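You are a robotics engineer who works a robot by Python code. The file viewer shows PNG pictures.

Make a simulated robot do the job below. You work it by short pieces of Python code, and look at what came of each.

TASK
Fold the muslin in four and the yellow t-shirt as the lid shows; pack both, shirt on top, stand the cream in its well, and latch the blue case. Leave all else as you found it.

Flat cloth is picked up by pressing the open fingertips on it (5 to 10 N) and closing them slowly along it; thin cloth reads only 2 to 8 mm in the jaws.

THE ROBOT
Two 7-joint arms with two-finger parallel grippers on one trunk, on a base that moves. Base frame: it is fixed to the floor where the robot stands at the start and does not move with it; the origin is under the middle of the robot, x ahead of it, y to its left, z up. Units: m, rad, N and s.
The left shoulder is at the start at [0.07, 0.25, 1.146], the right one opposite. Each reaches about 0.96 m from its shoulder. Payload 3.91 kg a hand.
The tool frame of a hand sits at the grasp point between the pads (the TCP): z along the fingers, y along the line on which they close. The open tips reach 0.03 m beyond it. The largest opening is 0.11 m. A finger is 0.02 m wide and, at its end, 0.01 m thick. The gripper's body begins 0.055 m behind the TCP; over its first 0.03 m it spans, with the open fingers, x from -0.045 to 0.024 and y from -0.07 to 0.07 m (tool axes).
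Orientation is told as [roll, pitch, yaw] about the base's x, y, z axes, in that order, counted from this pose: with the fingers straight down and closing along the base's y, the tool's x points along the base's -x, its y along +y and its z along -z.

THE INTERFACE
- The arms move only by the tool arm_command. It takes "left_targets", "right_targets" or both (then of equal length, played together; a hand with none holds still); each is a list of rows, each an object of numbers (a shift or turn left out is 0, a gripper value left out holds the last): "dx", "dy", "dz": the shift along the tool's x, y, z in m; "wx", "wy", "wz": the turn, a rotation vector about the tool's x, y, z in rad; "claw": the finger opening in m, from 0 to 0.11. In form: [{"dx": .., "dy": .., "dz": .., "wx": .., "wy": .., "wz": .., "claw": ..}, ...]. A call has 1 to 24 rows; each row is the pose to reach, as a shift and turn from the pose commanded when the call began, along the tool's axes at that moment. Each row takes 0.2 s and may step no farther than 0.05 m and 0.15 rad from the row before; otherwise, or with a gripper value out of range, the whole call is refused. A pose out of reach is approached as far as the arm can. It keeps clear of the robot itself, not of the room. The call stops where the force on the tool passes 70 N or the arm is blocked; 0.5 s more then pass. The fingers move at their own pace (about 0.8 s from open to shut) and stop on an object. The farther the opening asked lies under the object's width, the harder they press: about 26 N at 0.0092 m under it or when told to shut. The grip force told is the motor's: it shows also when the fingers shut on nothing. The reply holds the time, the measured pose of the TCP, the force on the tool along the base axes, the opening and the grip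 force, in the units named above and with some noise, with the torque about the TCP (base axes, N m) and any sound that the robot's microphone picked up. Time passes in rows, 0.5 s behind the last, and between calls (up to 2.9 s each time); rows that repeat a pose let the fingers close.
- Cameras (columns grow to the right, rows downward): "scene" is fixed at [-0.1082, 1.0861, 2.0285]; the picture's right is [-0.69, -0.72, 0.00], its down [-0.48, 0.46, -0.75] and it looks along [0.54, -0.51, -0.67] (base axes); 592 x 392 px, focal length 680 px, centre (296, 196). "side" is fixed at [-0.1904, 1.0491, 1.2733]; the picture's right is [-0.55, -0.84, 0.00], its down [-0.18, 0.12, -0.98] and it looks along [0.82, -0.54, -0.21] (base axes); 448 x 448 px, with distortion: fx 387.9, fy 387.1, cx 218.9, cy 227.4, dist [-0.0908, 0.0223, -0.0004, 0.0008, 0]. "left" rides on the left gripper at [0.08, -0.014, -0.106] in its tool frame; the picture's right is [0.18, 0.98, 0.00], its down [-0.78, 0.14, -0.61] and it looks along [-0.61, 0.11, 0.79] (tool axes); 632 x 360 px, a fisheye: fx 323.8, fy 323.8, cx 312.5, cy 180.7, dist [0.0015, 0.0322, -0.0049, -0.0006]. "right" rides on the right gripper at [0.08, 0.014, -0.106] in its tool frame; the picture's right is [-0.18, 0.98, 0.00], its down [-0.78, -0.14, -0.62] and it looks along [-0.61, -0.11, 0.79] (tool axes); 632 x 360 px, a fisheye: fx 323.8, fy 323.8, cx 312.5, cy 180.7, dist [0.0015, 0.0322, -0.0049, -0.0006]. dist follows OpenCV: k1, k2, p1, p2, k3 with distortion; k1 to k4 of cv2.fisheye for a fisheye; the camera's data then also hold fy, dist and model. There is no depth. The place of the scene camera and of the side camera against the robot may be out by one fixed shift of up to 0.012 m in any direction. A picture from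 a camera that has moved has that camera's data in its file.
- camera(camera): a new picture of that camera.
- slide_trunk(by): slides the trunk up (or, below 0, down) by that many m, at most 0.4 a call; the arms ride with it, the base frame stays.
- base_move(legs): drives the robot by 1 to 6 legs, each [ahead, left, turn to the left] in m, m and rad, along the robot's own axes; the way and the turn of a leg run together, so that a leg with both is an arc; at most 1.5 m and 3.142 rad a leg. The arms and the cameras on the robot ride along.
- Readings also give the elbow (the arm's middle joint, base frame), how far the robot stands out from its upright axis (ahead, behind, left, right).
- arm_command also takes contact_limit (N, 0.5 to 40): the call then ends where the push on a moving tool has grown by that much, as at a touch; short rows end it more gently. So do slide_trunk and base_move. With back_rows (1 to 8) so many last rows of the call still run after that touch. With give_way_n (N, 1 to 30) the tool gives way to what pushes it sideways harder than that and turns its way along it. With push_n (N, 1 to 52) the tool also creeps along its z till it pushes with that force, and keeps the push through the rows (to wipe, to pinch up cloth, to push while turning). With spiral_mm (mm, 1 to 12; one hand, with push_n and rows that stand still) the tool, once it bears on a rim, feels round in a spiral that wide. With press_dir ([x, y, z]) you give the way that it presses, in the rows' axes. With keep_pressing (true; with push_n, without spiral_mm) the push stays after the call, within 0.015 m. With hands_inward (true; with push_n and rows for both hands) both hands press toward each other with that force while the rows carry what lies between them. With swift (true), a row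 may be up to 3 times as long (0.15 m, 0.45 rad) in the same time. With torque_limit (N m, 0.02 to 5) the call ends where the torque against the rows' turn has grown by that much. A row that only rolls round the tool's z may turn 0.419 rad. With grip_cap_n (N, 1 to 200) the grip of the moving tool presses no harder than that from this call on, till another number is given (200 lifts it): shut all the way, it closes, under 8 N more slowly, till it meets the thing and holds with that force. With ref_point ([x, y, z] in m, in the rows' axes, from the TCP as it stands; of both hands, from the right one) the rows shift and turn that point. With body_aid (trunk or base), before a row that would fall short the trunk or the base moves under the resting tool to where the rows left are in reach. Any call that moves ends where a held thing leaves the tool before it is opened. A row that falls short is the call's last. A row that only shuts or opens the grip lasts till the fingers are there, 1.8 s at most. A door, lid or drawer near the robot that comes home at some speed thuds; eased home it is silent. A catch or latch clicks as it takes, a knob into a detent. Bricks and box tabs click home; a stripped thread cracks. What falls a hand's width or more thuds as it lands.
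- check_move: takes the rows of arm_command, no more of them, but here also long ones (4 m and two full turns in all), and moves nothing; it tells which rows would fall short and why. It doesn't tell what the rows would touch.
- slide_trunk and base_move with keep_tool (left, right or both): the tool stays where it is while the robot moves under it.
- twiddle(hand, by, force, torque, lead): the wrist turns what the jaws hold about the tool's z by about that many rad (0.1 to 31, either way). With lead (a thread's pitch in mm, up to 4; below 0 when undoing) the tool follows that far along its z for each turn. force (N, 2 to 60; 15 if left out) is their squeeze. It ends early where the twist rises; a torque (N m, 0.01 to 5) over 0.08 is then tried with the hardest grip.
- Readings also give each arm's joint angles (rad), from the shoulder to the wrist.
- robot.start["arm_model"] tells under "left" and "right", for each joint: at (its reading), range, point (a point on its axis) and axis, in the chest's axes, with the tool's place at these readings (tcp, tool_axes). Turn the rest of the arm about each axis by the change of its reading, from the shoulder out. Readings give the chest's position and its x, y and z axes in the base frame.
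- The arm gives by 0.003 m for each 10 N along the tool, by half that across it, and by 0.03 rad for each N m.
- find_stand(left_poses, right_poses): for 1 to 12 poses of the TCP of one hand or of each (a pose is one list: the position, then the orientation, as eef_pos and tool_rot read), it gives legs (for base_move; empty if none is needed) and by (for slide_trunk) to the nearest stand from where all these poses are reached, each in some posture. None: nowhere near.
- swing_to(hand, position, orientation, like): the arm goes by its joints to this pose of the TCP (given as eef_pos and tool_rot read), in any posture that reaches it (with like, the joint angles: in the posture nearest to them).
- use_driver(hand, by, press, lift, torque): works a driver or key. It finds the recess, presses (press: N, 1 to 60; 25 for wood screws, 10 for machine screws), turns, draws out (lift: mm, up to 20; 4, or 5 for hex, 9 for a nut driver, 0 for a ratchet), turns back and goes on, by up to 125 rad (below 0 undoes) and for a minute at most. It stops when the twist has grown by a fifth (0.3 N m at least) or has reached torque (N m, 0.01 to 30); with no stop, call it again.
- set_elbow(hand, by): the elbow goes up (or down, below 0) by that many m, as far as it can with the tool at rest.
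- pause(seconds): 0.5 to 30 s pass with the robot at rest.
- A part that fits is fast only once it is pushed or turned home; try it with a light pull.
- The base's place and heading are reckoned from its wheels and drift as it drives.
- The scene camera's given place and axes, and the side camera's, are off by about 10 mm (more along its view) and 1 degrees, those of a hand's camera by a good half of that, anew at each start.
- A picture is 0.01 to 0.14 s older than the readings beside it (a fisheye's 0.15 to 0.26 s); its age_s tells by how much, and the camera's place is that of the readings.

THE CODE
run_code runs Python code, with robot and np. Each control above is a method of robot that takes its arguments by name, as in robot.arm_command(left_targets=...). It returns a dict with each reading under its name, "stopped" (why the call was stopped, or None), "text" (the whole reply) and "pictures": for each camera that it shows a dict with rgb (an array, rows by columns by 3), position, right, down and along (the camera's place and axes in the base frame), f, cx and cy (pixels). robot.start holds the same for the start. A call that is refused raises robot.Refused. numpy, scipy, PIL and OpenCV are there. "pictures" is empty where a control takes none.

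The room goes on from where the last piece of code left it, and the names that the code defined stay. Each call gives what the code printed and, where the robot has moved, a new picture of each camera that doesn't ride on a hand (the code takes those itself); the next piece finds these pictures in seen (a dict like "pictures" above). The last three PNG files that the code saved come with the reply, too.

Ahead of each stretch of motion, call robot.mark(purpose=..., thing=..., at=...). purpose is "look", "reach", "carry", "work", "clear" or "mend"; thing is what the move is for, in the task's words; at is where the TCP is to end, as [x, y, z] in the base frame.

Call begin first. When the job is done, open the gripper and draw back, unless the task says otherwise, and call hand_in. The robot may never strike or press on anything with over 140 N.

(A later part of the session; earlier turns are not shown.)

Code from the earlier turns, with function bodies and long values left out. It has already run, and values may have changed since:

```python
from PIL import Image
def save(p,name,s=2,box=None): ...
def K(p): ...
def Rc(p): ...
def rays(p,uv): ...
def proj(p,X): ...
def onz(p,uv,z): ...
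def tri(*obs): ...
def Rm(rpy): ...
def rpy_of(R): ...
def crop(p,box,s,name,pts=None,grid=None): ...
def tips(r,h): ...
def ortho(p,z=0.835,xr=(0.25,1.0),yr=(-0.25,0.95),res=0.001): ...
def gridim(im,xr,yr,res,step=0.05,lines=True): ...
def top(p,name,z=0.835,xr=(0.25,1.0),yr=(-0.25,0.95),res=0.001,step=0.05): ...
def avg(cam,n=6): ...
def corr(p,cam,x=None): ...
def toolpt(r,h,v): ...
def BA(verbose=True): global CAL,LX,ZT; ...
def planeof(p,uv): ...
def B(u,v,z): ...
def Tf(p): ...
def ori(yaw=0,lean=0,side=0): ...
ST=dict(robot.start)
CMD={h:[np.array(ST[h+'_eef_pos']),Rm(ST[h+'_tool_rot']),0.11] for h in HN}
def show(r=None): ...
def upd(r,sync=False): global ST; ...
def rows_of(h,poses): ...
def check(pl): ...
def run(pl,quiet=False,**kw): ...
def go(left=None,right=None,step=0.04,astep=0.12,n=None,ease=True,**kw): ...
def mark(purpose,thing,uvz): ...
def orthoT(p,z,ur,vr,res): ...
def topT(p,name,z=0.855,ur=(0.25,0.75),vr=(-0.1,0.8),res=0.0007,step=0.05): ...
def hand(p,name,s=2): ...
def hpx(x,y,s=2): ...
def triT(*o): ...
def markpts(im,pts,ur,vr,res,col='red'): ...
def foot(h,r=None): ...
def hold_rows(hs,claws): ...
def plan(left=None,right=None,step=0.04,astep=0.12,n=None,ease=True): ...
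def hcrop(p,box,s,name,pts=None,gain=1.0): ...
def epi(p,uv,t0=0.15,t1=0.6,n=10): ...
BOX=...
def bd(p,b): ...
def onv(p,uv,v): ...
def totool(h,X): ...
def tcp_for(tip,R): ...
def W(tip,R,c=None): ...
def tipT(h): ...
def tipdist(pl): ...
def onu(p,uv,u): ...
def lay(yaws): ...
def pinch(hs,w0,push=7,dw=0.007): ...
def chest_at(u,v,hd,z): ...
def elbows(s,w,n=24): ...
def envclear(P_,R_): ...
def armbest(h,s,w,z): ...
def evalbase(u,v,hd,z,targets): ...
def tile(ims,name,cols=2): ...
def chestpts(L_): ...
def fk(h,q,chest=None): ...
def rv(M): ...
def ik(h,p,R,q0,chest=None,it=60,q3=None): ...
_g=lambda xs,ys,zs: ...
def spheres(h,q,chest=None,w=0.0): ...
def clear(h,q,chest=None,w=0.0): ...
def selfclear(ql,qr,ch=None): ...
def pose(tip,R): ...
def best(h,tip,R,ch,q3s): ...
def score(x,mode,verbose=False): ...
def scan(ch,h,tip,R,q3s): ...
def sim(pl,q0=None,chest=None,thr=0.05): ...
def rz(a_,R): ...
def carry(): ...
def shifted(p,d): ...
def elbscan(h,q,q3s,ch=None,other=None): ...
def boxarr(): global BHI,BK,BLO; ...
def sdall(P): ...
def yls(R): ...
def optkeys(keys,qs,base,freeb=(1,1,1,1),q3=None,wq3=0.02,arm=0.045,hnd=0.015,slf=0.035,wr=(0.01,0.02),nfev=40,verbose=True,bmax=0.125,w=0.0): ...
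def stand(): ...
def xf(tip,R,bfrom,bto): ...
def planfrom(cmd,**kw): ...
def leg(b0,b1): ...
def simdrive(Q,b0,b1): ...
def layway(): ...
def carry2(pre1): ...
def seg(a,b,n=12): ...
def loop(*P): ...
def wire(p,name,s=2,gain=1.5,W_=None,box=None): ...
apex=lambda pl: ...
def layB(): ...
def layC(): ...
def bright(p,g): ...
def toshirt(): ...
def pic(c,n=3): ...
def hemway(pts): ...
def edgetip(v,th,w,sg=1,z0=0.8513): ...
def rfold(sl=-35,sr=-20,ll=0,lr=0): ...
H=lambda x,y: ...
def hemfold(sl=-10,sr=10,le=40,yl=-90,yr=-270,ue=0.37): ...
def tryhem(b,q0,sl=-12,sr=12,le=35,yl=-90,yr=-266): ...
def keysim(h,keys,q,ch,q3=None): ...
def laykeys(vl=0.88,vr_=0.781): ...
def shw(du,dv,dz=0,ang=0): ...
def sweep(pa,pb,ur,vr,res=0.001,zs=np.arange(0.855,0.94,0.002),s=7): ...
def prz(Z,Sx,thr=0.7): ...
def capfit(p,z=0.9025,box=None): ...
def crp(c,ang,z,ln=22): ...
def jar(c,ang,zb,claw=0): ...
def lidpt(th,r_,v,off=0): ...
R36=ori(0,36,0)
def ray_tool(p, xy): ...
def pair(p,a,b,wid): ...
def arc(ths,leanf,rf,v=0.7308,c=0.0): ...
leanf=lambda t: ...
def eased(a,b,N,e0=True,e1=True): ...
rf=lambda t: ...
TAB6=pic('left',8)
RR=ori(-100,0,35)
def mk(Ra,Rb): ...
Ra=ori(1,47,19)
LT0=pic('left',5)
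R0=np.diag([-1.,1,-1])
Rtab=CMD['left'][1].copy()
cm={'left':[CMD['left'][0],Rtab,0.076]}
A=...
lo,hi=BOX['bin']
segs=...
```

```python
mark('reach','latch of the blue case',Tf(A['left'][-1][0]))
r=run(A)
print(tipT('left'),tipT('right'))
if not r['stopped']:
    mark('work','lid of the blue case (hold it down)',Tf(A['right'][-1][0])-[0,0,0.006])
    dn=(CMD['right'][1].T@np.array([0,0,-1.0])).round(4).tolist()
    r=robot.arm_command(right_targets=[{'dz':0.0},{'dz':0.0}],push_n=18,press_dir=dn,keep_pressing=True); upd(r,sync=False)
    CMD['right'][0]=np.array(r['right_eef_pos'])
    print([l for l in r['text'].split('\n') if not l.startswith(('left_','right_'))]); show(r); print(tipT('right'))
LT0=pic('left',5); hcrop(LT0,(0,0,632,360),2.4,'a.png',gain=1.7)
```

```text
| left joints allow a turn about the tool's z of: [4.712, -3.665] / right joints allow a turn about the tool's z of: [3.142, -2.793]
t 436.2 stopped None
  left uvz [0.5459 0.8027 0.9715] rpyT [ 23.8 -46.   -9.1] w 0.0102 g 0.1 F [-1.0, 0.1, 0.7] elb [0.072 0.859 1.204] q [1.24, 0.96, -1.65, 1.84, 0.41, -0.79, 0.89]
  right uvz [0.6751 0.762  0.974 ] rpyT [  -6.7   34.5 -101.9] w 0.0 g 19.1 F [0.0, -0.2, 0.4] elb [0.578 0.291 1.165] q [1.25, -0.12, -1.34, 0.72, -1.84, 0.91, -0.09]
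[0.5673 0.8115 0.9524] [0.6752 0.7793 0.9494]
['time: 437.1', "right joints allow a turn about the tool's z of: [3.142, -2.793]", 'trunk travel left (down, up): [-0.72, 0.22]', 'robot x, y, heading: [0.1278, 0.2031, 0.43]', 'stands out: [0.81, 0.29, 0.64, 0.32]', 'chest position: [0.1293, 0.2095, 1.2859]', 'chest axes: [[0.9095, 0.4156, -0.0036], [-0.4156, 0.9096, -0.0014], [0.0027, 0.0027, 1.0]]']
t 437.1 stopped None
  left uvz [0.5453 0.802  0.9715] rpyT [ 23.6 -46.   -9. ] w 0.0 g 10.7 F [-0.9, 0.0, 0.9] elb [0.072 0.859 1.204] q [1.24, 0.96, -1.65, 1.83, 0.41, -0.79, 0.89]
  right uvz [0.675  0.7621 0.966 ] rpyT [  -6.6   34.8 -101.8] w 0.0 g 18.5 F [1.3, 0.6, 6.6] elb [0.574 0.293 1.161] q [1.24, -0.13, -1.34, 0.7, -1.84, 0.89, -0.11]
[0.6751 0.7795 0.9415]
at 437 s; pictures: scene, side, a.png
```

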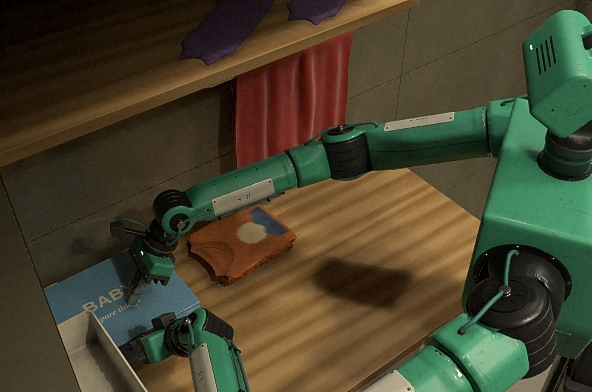

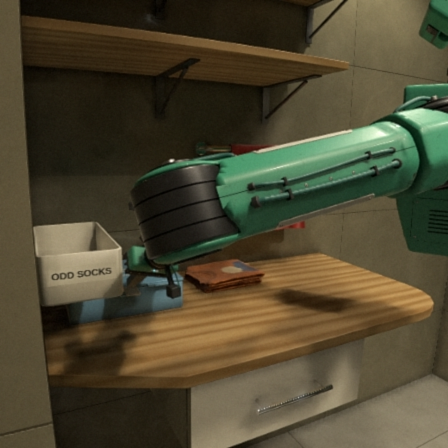

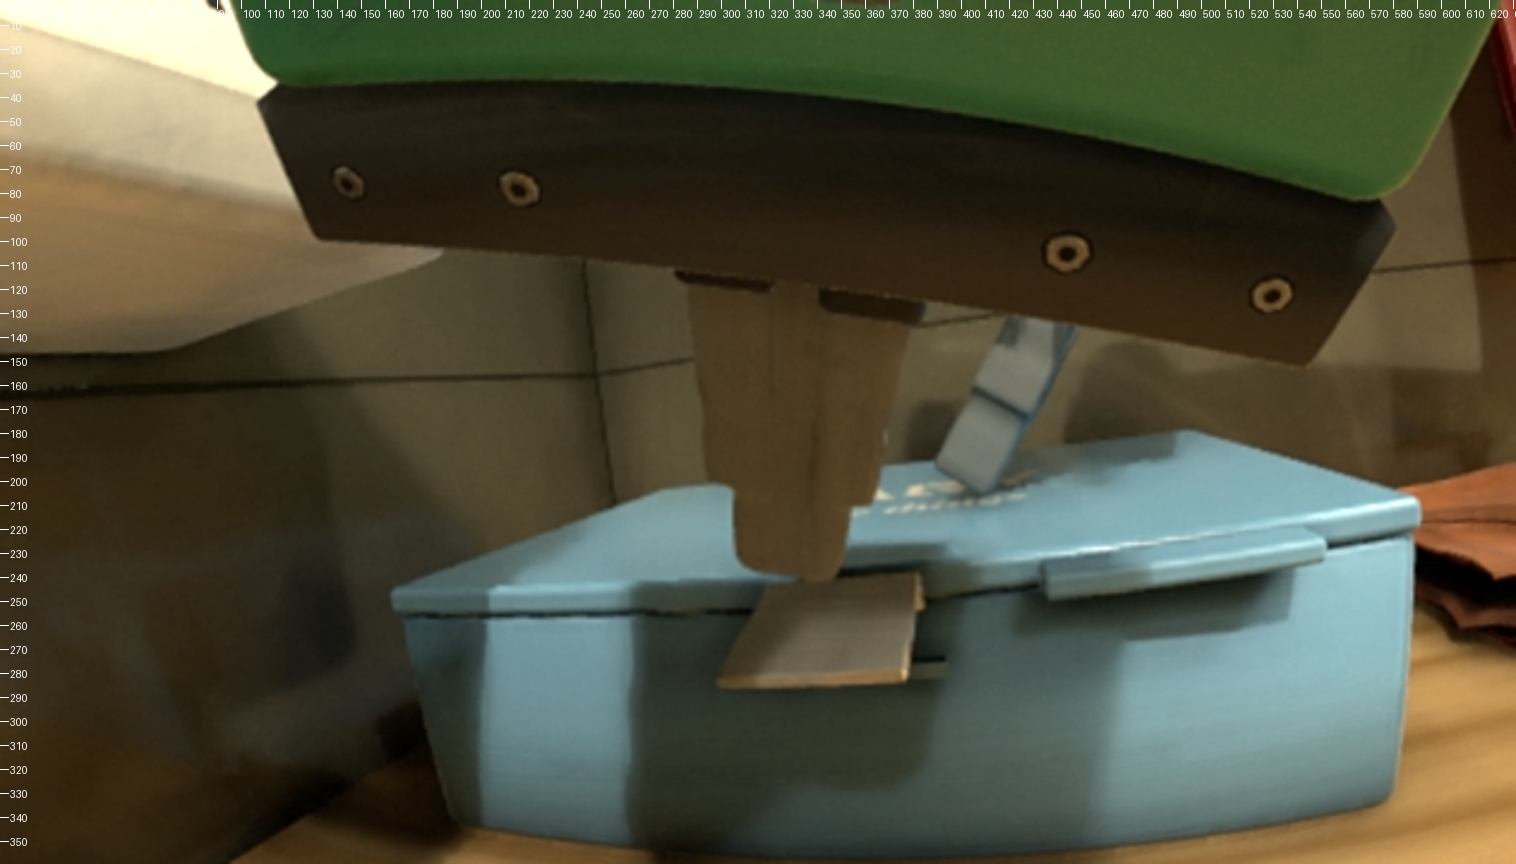

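```python
for k,(x,y) in dict(outL=((119,195),(299,283)),outR=((182,208),(378,280)),rootR=((220,189),(383,238)),keepR=((224,230),(394,276)),lidL=((47,151),(163,247)),lidR=((457,223),(590,208))).items():
    print(k,triT((TAB6,H(*x)),(LT0,H(*y))))
Bp=plan(left=[W((0.568,0.812,0.928),Ra,0),W((0.571,0.812,0.908),Ra,0),W((0.5765,0.812,0.897),Ra,0),W((0.581,0.812,0.894),Ra,0)],step=0.009)
for p,R,c_ in Bp['left']: print(Tf(p+R@np.array([0,0,0.03])))
Q=sim(Bp); c=check(Bp)
```

```text
outL (array([0.5526, 0.8258, 0.928 ]), [0.0001, 0.0001])
outR (array([0.5506, 0.7892, 0.9289]), [0.0004, 0.0004])
rootR (array([0.5914, 0.7899, 0.9358]), [0.001, 0.001])
keepR (array([0.5928, 0.7858, 0.9135]), [0.0003, 0.0003])
lidL (array([0.6007, 0.952 , 0.9365]), [0.0003, 0.0003])
lidR (array([0.5977, 0.665 , 0.9361]), [0.0001, 0.0001])
[0.5671 0.812  0.9473]
[0.5673 0.812  0.9404]
[0.5678 0.812  0.9316]
[0.5686 0.812  0.9215]
[0.5702 0.812  0.9115]
[0.5727 0.812  0.9031]
[0.5764 0.812  0.8972]
[0.581 0.812 0.894]
left elbow [0.09 0.85 1.17] q [ 1.14  0.88 -1.65  1.69  0.3  -0.71  0.95] err 0.0002 lim {} {'bin': (0.022, 'body'), 'table': (0.043, 'cam'), 'cfront': (0.03, 'finger'), 'lidc': (0.032, 'finger')}
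  self (0.067, 'body', 'body')
check: every row is in reach
at 437 s; pictures: scene, side
```

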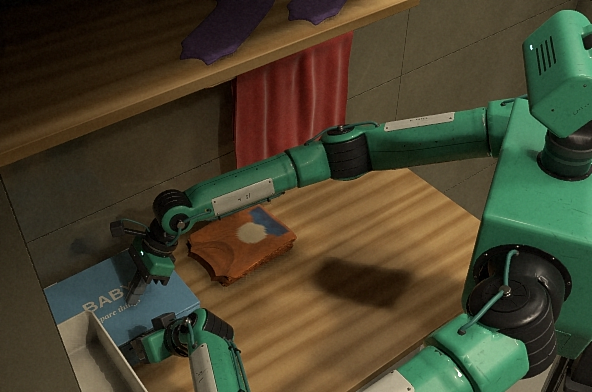

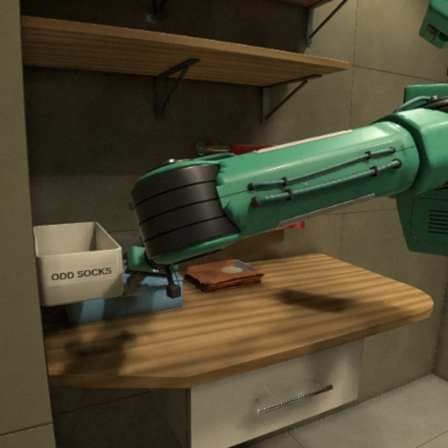

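```python
Bp=plan(left=[W((0.567,0.811,0.928),Ra,0),W((0.5695,0.811,0.909),Ra,0),W((0.575,0.811,0.898),Ra,0),W((0.581,0.811,0.8945),Ra,0),W((0.5875,0.811,0.894),Ra,0)],step=0.007)
mark('work','latch of the blue case',Tf(Bp['left'][-1][0]))
r=run(Bp,contact_limit=20)
print(r['text'])
print(tipT('left'),tipT('right'))
LT1=pic('left',5); hcrop(LT1,(0,0,632,360),2.4,'a.png',gain=1.7); hcrop(LT1,(250,140,430,290),8,'b.png',gain=2.4)
```

```text
| left joints allow a turn about the tool's z of: [4.712, -3.665] / heard: click
t 440.4 stopped None
  left uvz [0.558  0.8033 0.9117] rpyT [ 23.5 -45.4  -8.5] w 0.0 g 9.6 F [-17.8, 2.0, 0.9] elb [0.095 0.849 1.172] q [1.15, 0.87, -1.66, 1.7, 0.32, -0.73, 0.95]
  right uvz [0.6748 0.7621 0.9658] rpyT [  -6.2   35.1 -101.6] w 0.0 g 19.0 F [3.1, -3.8, 18.0] elb [0.574 0.295 1.16 ] q [1.24, -0.13, -1.34, 0.7, -1.84, 0.88, -0.12]
time: 440.4
left_eef_pos: [0.6428, 0.7372, 0.9117]
left_tool_rot: [0.41, -0.792, -0.258]
left_ft_force: [-17.8, 2.0, 0.9]
left_moment: [-0.07, 0.21, 0.04]
left_width: 0.0
left_grip_force: 9.6
left_joint angles: [1.152, 0.873, -1.66, 1.7, 0.318, -0.73, 0.946]
left_elbow: [0.188, 0.8331, 1.1719]
right_eef_pos: [0.7544, 0.6834, 0.9658]
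right_tool_rot: [-0.108, 0.613, -1.883]
right_ft_force: [3.1, -3.8, 18.0]
right_still pressing with: 18
right_moment: [0.1, -0.19, -0.03]
right_width: 0.0
right_grip_force: 19.0
right_joint angles: [1.237, -0.134, -1.337, 0.695, -1.838, 0.883, -0.117]
right_elbow: [0.6032, 0.2299, 1.16]
left joints allow a turn about the tool's z of: [4.712, -3.665]
trunk travel left (down, up): [-0.72, 0.22]
robot x, y, heading: [0.1275, 0.2031, 0.43]
stands out: [0.81, 0.29, 0.62, 0.31]
chest position: [0.1256, 0.2085, 1.2843]
chest axes: [[0.9092, 0.4165, -0.0009], [-0.4165, 0.9091, -0.0018], [0.0001, 0.002, 1.0]]
heard: click
[0.5791 0.8122 0.8924] [0.6751 0.7795 0.9414]
at 440 s; pictures: scene, side, a.png, b.png
```

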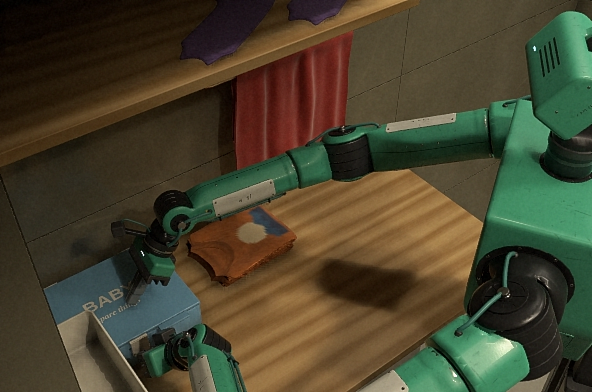

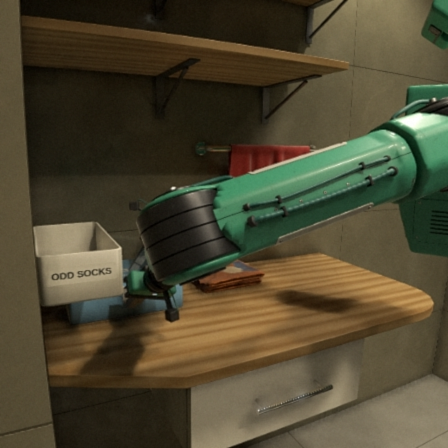

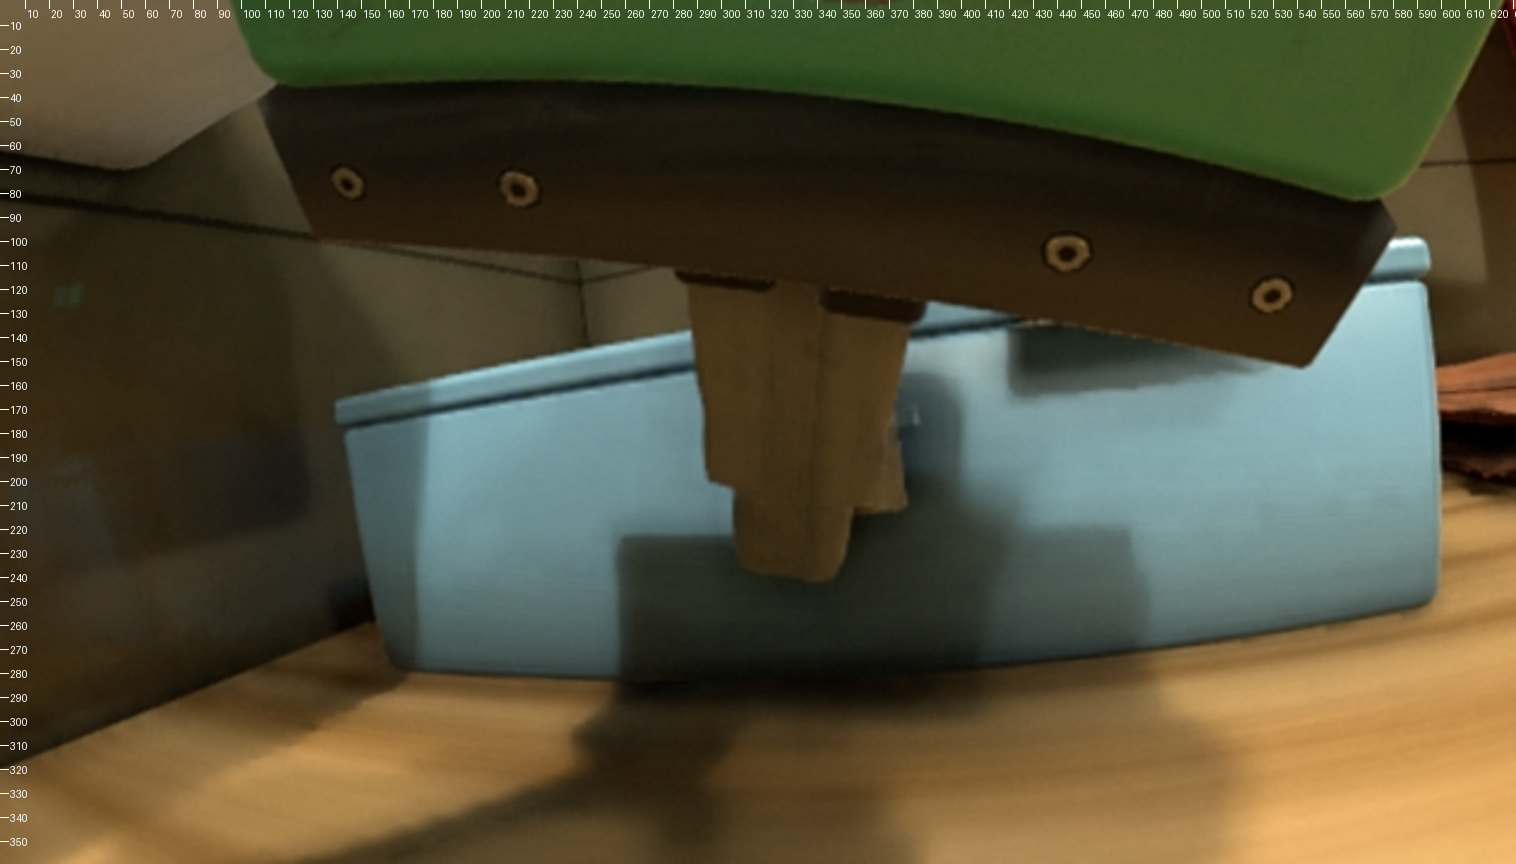

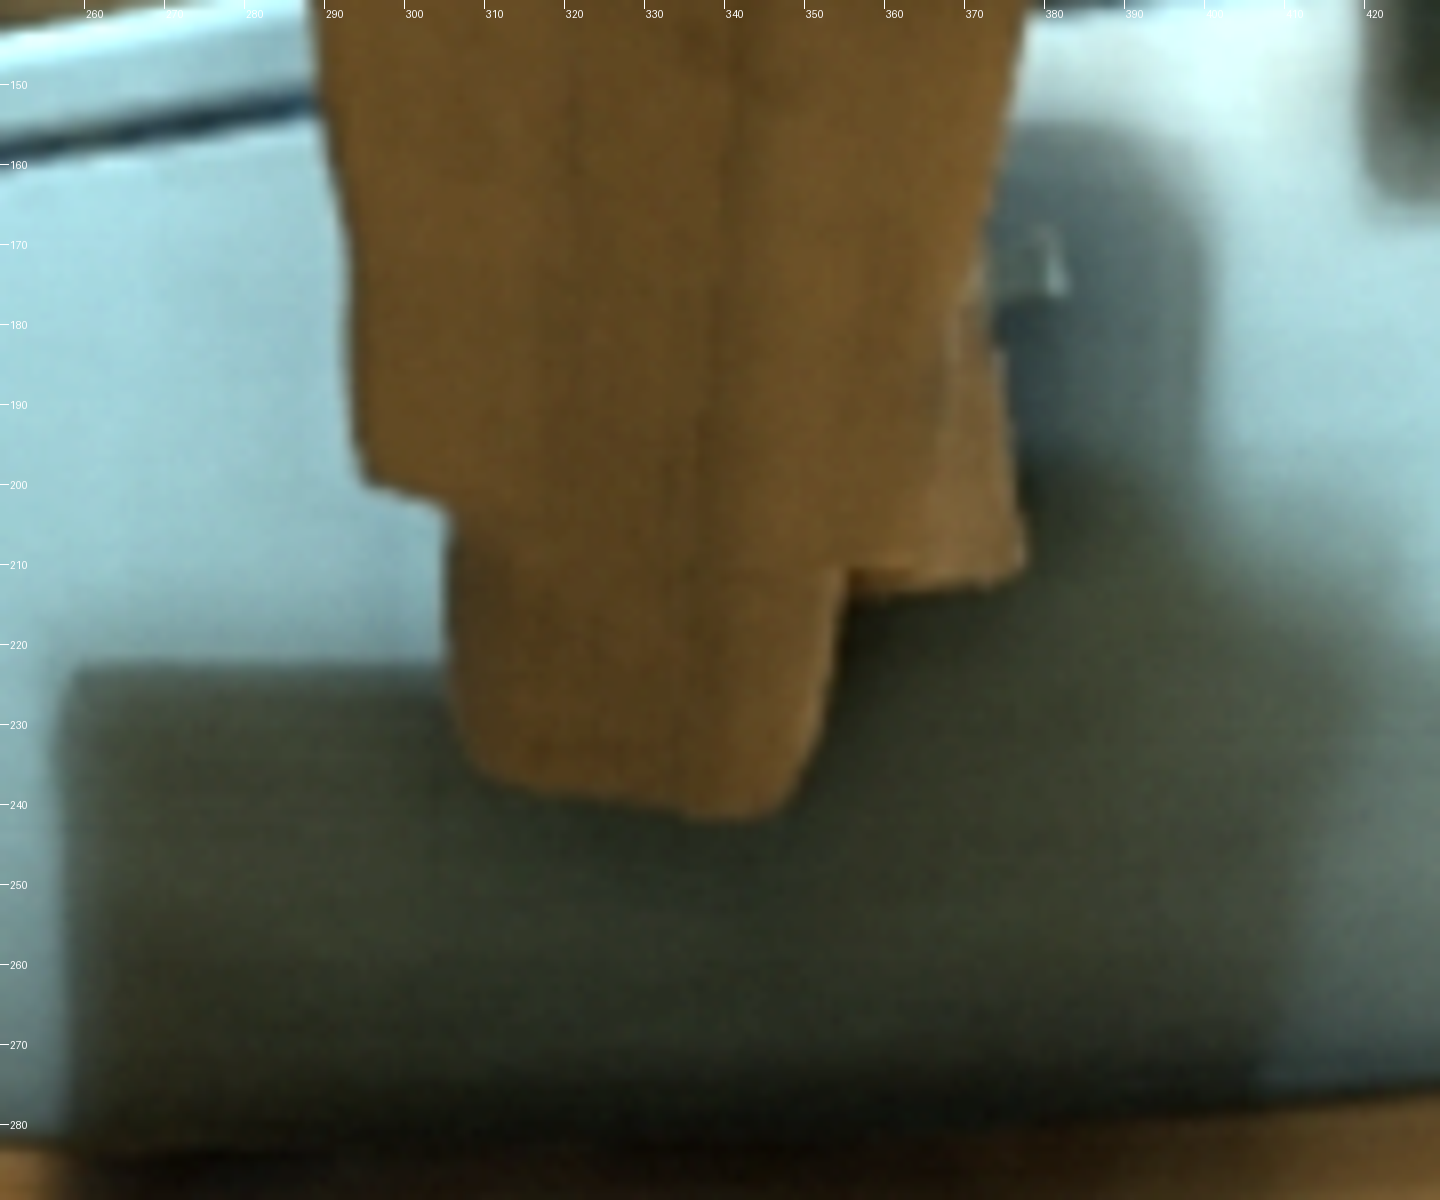

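```python
LT1=pic('left',10); hcrop(LT1,(345,150,405,225),14,'a.png',gain=2.8)
print('cam',Tf(LT1['position']))
for nm,xy,v in [('flapBR',(377.5,210),0.789),('flap mid',(374.5,184),0.789),('keepR top',(381,169),0.7858),('keepR bot',(382.5,176.5),0.7858)]:
    print(nm,onv(LT1,H(*xy),v),onu(LT1,H(*xy),0.590),onu(LT1,H(*xy),0.5928))
print('lidL',onu(LT1,H(140,168),0.6007),'lidR',onu(LT1,H(594,100),0.5977))
```

```text
cam [0.4338 0.7725 0.9202]
flapBR [[0.5782 0.789  0.8963]] [[0.59   0.7904 0.8943]] [[0.5928 0.7907 0.8939]]
flap mid [[0.5792 0.789  0.9081]] [[0.59   0.7902 0.9072]] [[0.5928 0.7905 0.9069]]
keepR top [[0.5863 0.7858 0.9141]] [[0.59   0.7861 0.914 ]] [[0.5928 0.7864 0.9139]]
keepR bot [[0.5891 0.7858 0.9104]] [[0.59   0.7859 0.9103]] [[0.5928 0.7861 0.9101]]
lidL [[0.6007 0.9521 0.9368]] lidR [[0.5977 0.6651 0.9353]]
at 440 s; pictures: a.png
```

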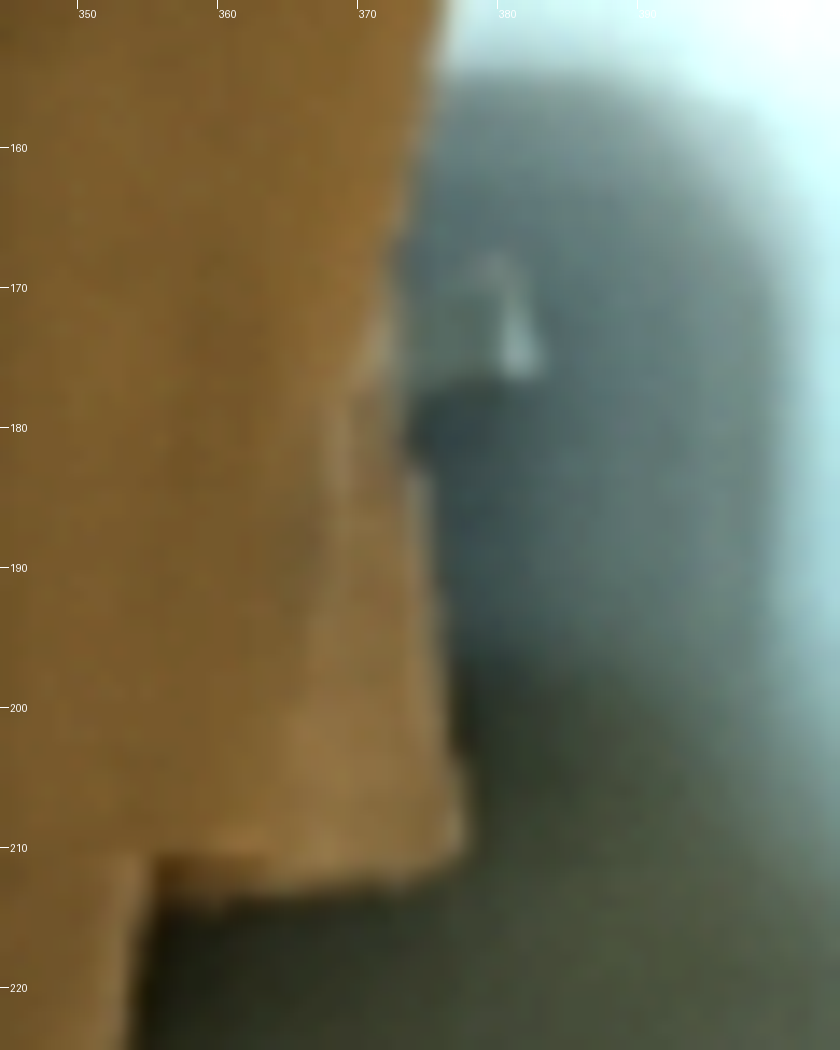

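```python
CMD['left'][0]=Bp['left'][-1][0].copy(); CMD['left'][1]=Ra.copy()   # the last pose asked for
Z=plan(left=[W((0.560,0.808,0.902),Ra,0.0),W((0.520,0.770,0.935),ori(8,44,10),0.04),W((0.470,0.690,0.990),ori(18,38,0),0.08)],
       right=[W((0.673,0.765,0.972),ori(-100,0,34),0.0),W((0.650,0.660,1.010),ori(-98,0,28),0.04),W((0.600,0.500,1.040),ori(-95,0,20),0.08)],step=0.04)
for (p,R,c_),(p2,R2,c2) in zip(Z['left'],Z['right']): print(Tf(p+R@np.array([0,0,0.03])),round(c_,3),np.round(yls(R),1),Tf(p2+R2@np.array([0,0,0.03])),np.round(yls(R2),1))
Q=sim(Z); c=check(Z)
```

```text
[0.566  0.8087 0.8997] 0.0 [ 1. 47. 19.] [0.6737 0.7697 0.9657] [-100.    0.   34.]
[0.5499 0.8046 0.9072] 0.007 [ 2. 46. 17.] [0.6706 0.7513 0.9819] [-100.   -0.   33.]
[0.5365 0.7929 0.9177] 0.02 [ 5. 45. 14.] [0.6635 0.7172 0.9954] [-99.  -0.  31.]
[0.5238 0.775  0.9312] 0.036 [ 7. 44. 11.] [0.653  0.672  1.0071] [-98.  -0.  29.]
[0.5091 0.7567 0.9454] 0.048 [10. 43.  8.] [0.6415 0.6285 1.0178] [-97.  -0.  26.]
[0.4957 0.7374 0.9592] 0.058 [13. 41.  6.] [0.6295 0.5875 1.0269] [-97.  -0.  24.]
[0.4848 0.7193 0.9714] 0.067 [15. 40.  3.] [0.6183 0.5524 1.0334] [-96.  -0.  23.]
[0.4766 0.7038 0.9814] 0.074 [17. 39.  2.] [0.6086 0.524  1.0375] [-95.  -0.  21.]
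[0.47 0.69 0.99] 0.08 [18. 38. -0.] [0.6  0.5  1.04] [-95.  -0.  20.]
left elbow [0.01 0.87 1.23] q [ 1.29  1.1  -1.61  2.17  0.86 -0.87  1.06] err 0.0 lim {} {'bin': (0.034, 'body'), 'table': (0.049, 'cam'), 'cfront': (0.045, 'finger'), 'lidc': (0.046, 'finger')}
right elbow [0.68 0.06 1.21] q [ 1.34  0.52 -1.4   1.84 -1.84  1.35  0.36] err 0.0001 lim {} {'towel': (0.043, 'elbow'), 'lidc': (0.046, 'finger')}
  self (0.09, 'body', 'body')
check: every row is in reach
at 440 s; pictures: scene, side
```

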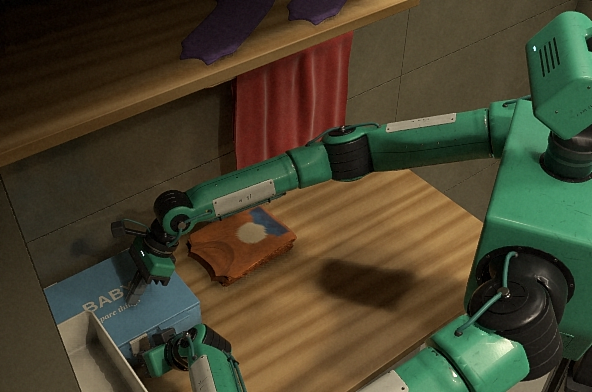

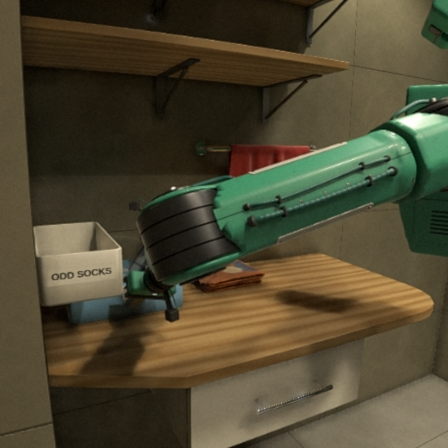

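```python
Z['right']=[(CMD['right'][0].copy(),CMD['right'][1].copy(),0.0)]+Z['right']
Z['left']=plan(left=[W((0.560,0.808,0.902),Ra,0.0),W((0.520,0.770,0.935),ori(8,44,10),0.04),W((0.470,0.690,0.990),ori(18,38,0),0.08)],n=10)['left']
print(len(Z['left']),len(Z['right']),Tf(Z['left'][0][0]+Z['left'][0][1]@np.array([0,0,0.03])))
Q=sim(Z); c=check(Z)
if 'every row' in c['text'] and len(Z['left'])==len(Z['right']):
    mark('clear','blue case',Tf(Z['left'][-1][0]))
    r=run(Z)
LT2=pic('left',10); hcrop(LT2,(0,0,632,360),2.4,'a.png',gain=1.7)
uv=proj(LT2,np.array([B(0.59,0.808,0.912)]))[0]; x,y=int(631-uv[0]),int(359-uv[1]); print(x,y)
hcrop(LT2,(x-50,max(y-45,0),x+50,min(y+45,360)),12,'b.png',gain=2.0)
ps=pic('side',8); crop(ps,(50,240,230,350),9,'c.png')
```

```text
10 10 [0.5719 0.8093 0.8978]
left elbow [0.01 0.87 1.23] q [ 1.29  1.1  -1.61  2.17  0.86 -0.87  1.06] err 0.0001 lim {} {'bin': (0.034, 'body'), 'table': (0.047, 'cam'), 'cfront': (0.04, 'finger'), 'lidc': (0.04, 'finger')}
right elbow [0.68 0.06 1.21] q [ 1.34  0.52 -1.4   1.84 -1.84  1.34  0.36] err 0.0001 lim {} {'towel': (0.042, 'elbow'), 'lidc': (0.022, 'finger')}
  self (0.072, 'body', 'body')
check: every row is in reach
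  | left joints allow a turn about the tool's z of: [4.712, -2.094] / right joints allow a turn about the tool's z of: [2.967, -3.316]
t 443.6 stopped None
  left uvz [0.453  0.6891 1.0123] rpyT [-13.1 -35.8  22.5] w 0.0802 g 0.0 F [-0.7, 0.1, 0.6] elb [0.016 0.865 1.23 ] q [1.29, 1.11, -1.61, 2.19, 0.84, -0.88, 1.09]
  right uvz [0.6004 0.4893 1.058 ] rpyT [ -1.9  20.2 -95.6] w 0.0796 g 0.1 F [0.1, -0.2, 0.3] elb [0.682 0.061 1.204] q [1.33, 0.52, -1.4, 1.87, -1.86, 1.33, 0.39]
243 205
at 444 s; pictures: scene, side, a.png, b.png, c.png
```

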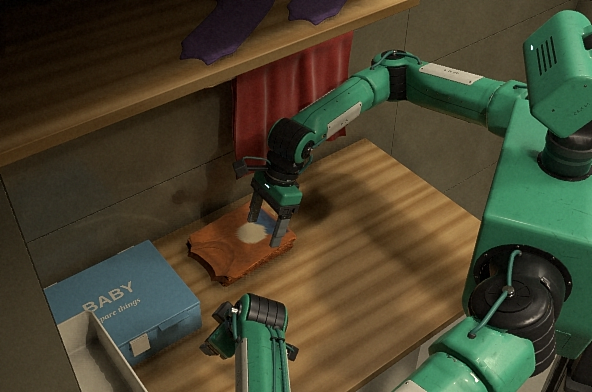

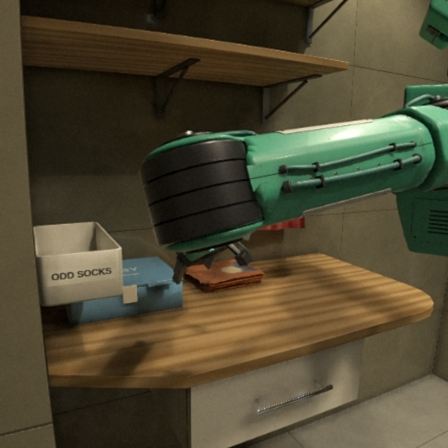

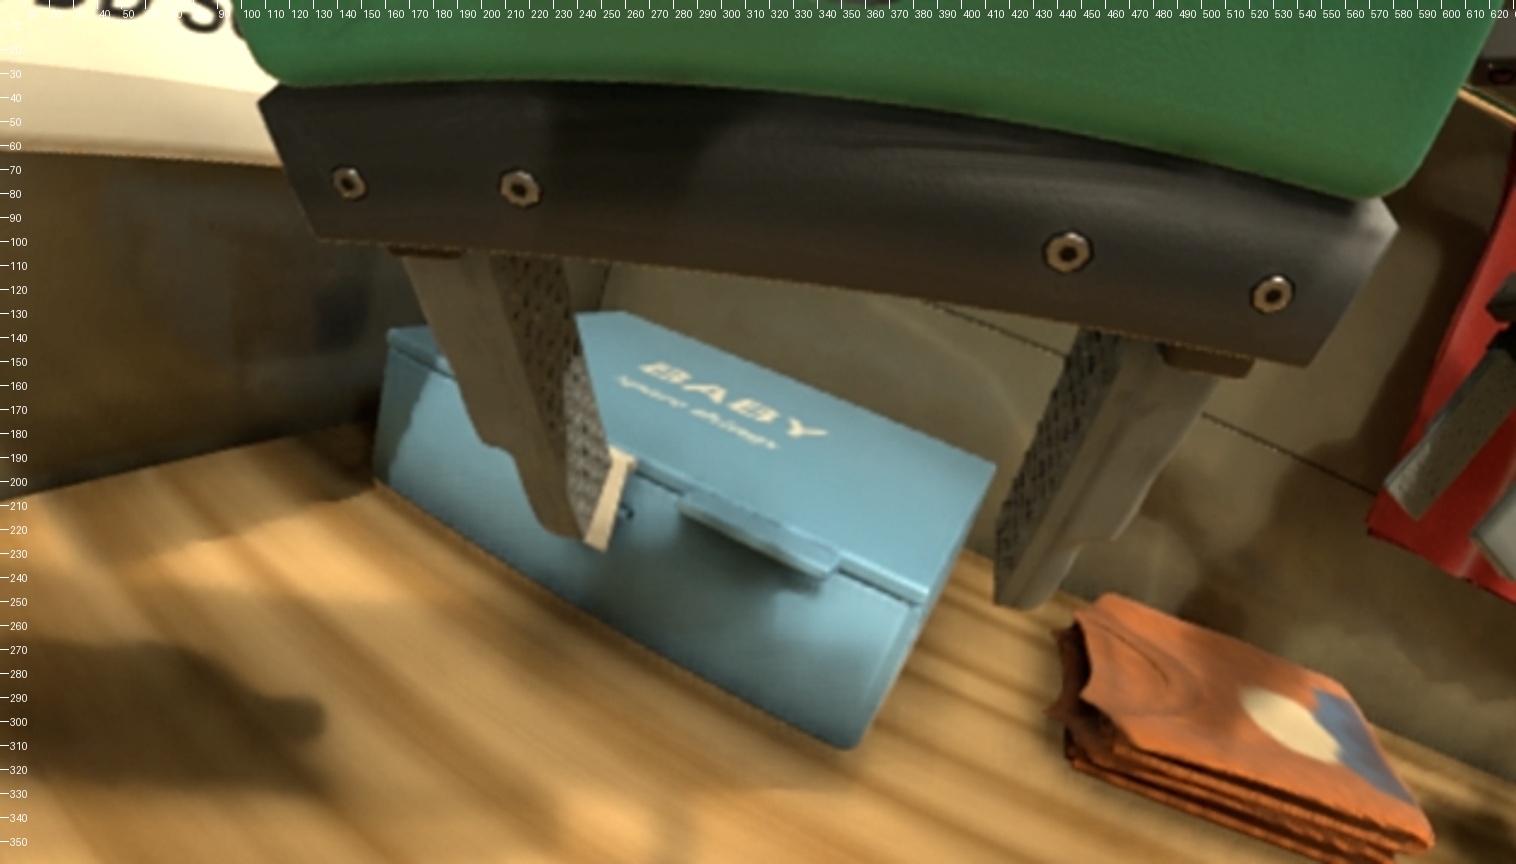

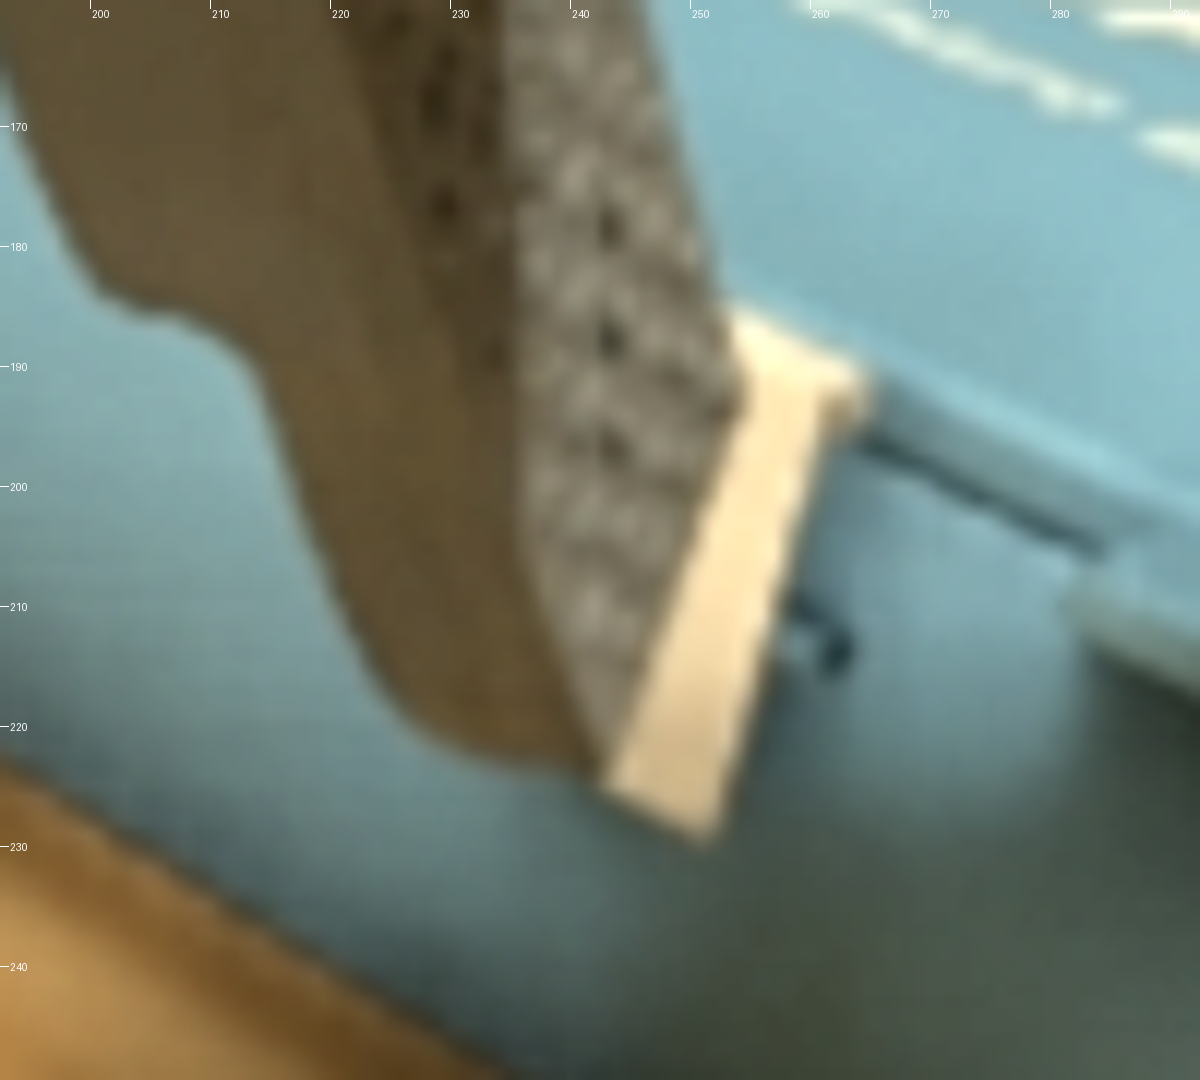

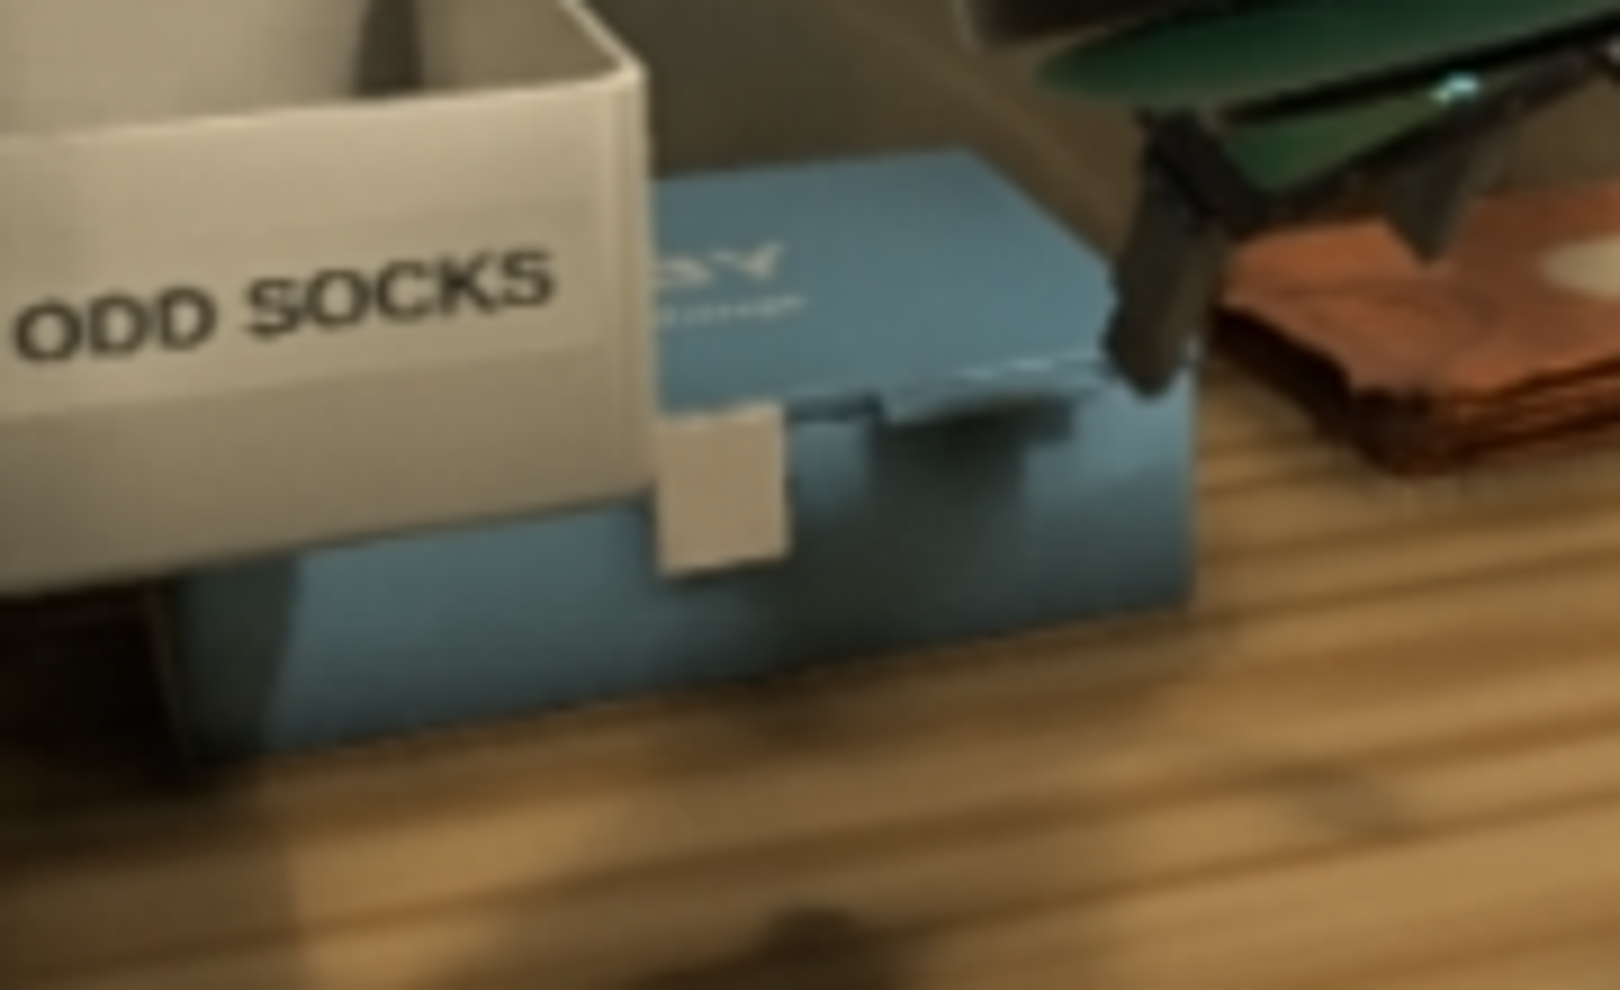

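```python
t_=np.ravel(onv(LT2,H(260.8,192.5),0.790)); b_=np.ravel(onv(LT2,H(251.8,229.5),0.790)); print(t_,b_,'angle from upright',np.degrees(np.arctan2(t_[0]-b_[0],t_[2]-b_[2])))
print('flapBR tri',triT((LT1,H(377.5,210)),(LT2,H(251.8,229.5))))
print('keeper',onv(LT2,H(261.5,214),0.786))
p0=robot.start['pictures']
pc=pic('scene',6); ps=pic('side',6)
im=Image.new('RGB',(1776,588)); im.paste(Image.fromarray(p0['scene']['rgb']).resize((888,588),Image.BICUBIC),(0,0)); im.paste(Image.fromarray(pc['rgb']).resize((888,588),Image.BICUBIC),(888,0)); im.save('a.png')
im=Image.new('RGB',(1792,896)); im.paste(Image.fromarray(p0['side']['rgb']).resize((896,896),Image.BICUBIC),(0,0)); im.paste(Image.fromarray(ps['rgb']).resize((896,896),Image.BICUBIC),(896,0)); im.save('b.png')
crop(pc,(30,225,230,385),8,'c.png')
```

```text
[0.5862 0.79   0.9348] [0.5868 0.79   0.8937] angle from upright -0.803127997817357
flapBR tri (array([0.5854, 0.7895, 0.8948]), [0.0004, 0.0004])
keeper [[0.5912 0.786  0.912 ]]
at 444 s; pictures: a.png, b.png, c.png
```

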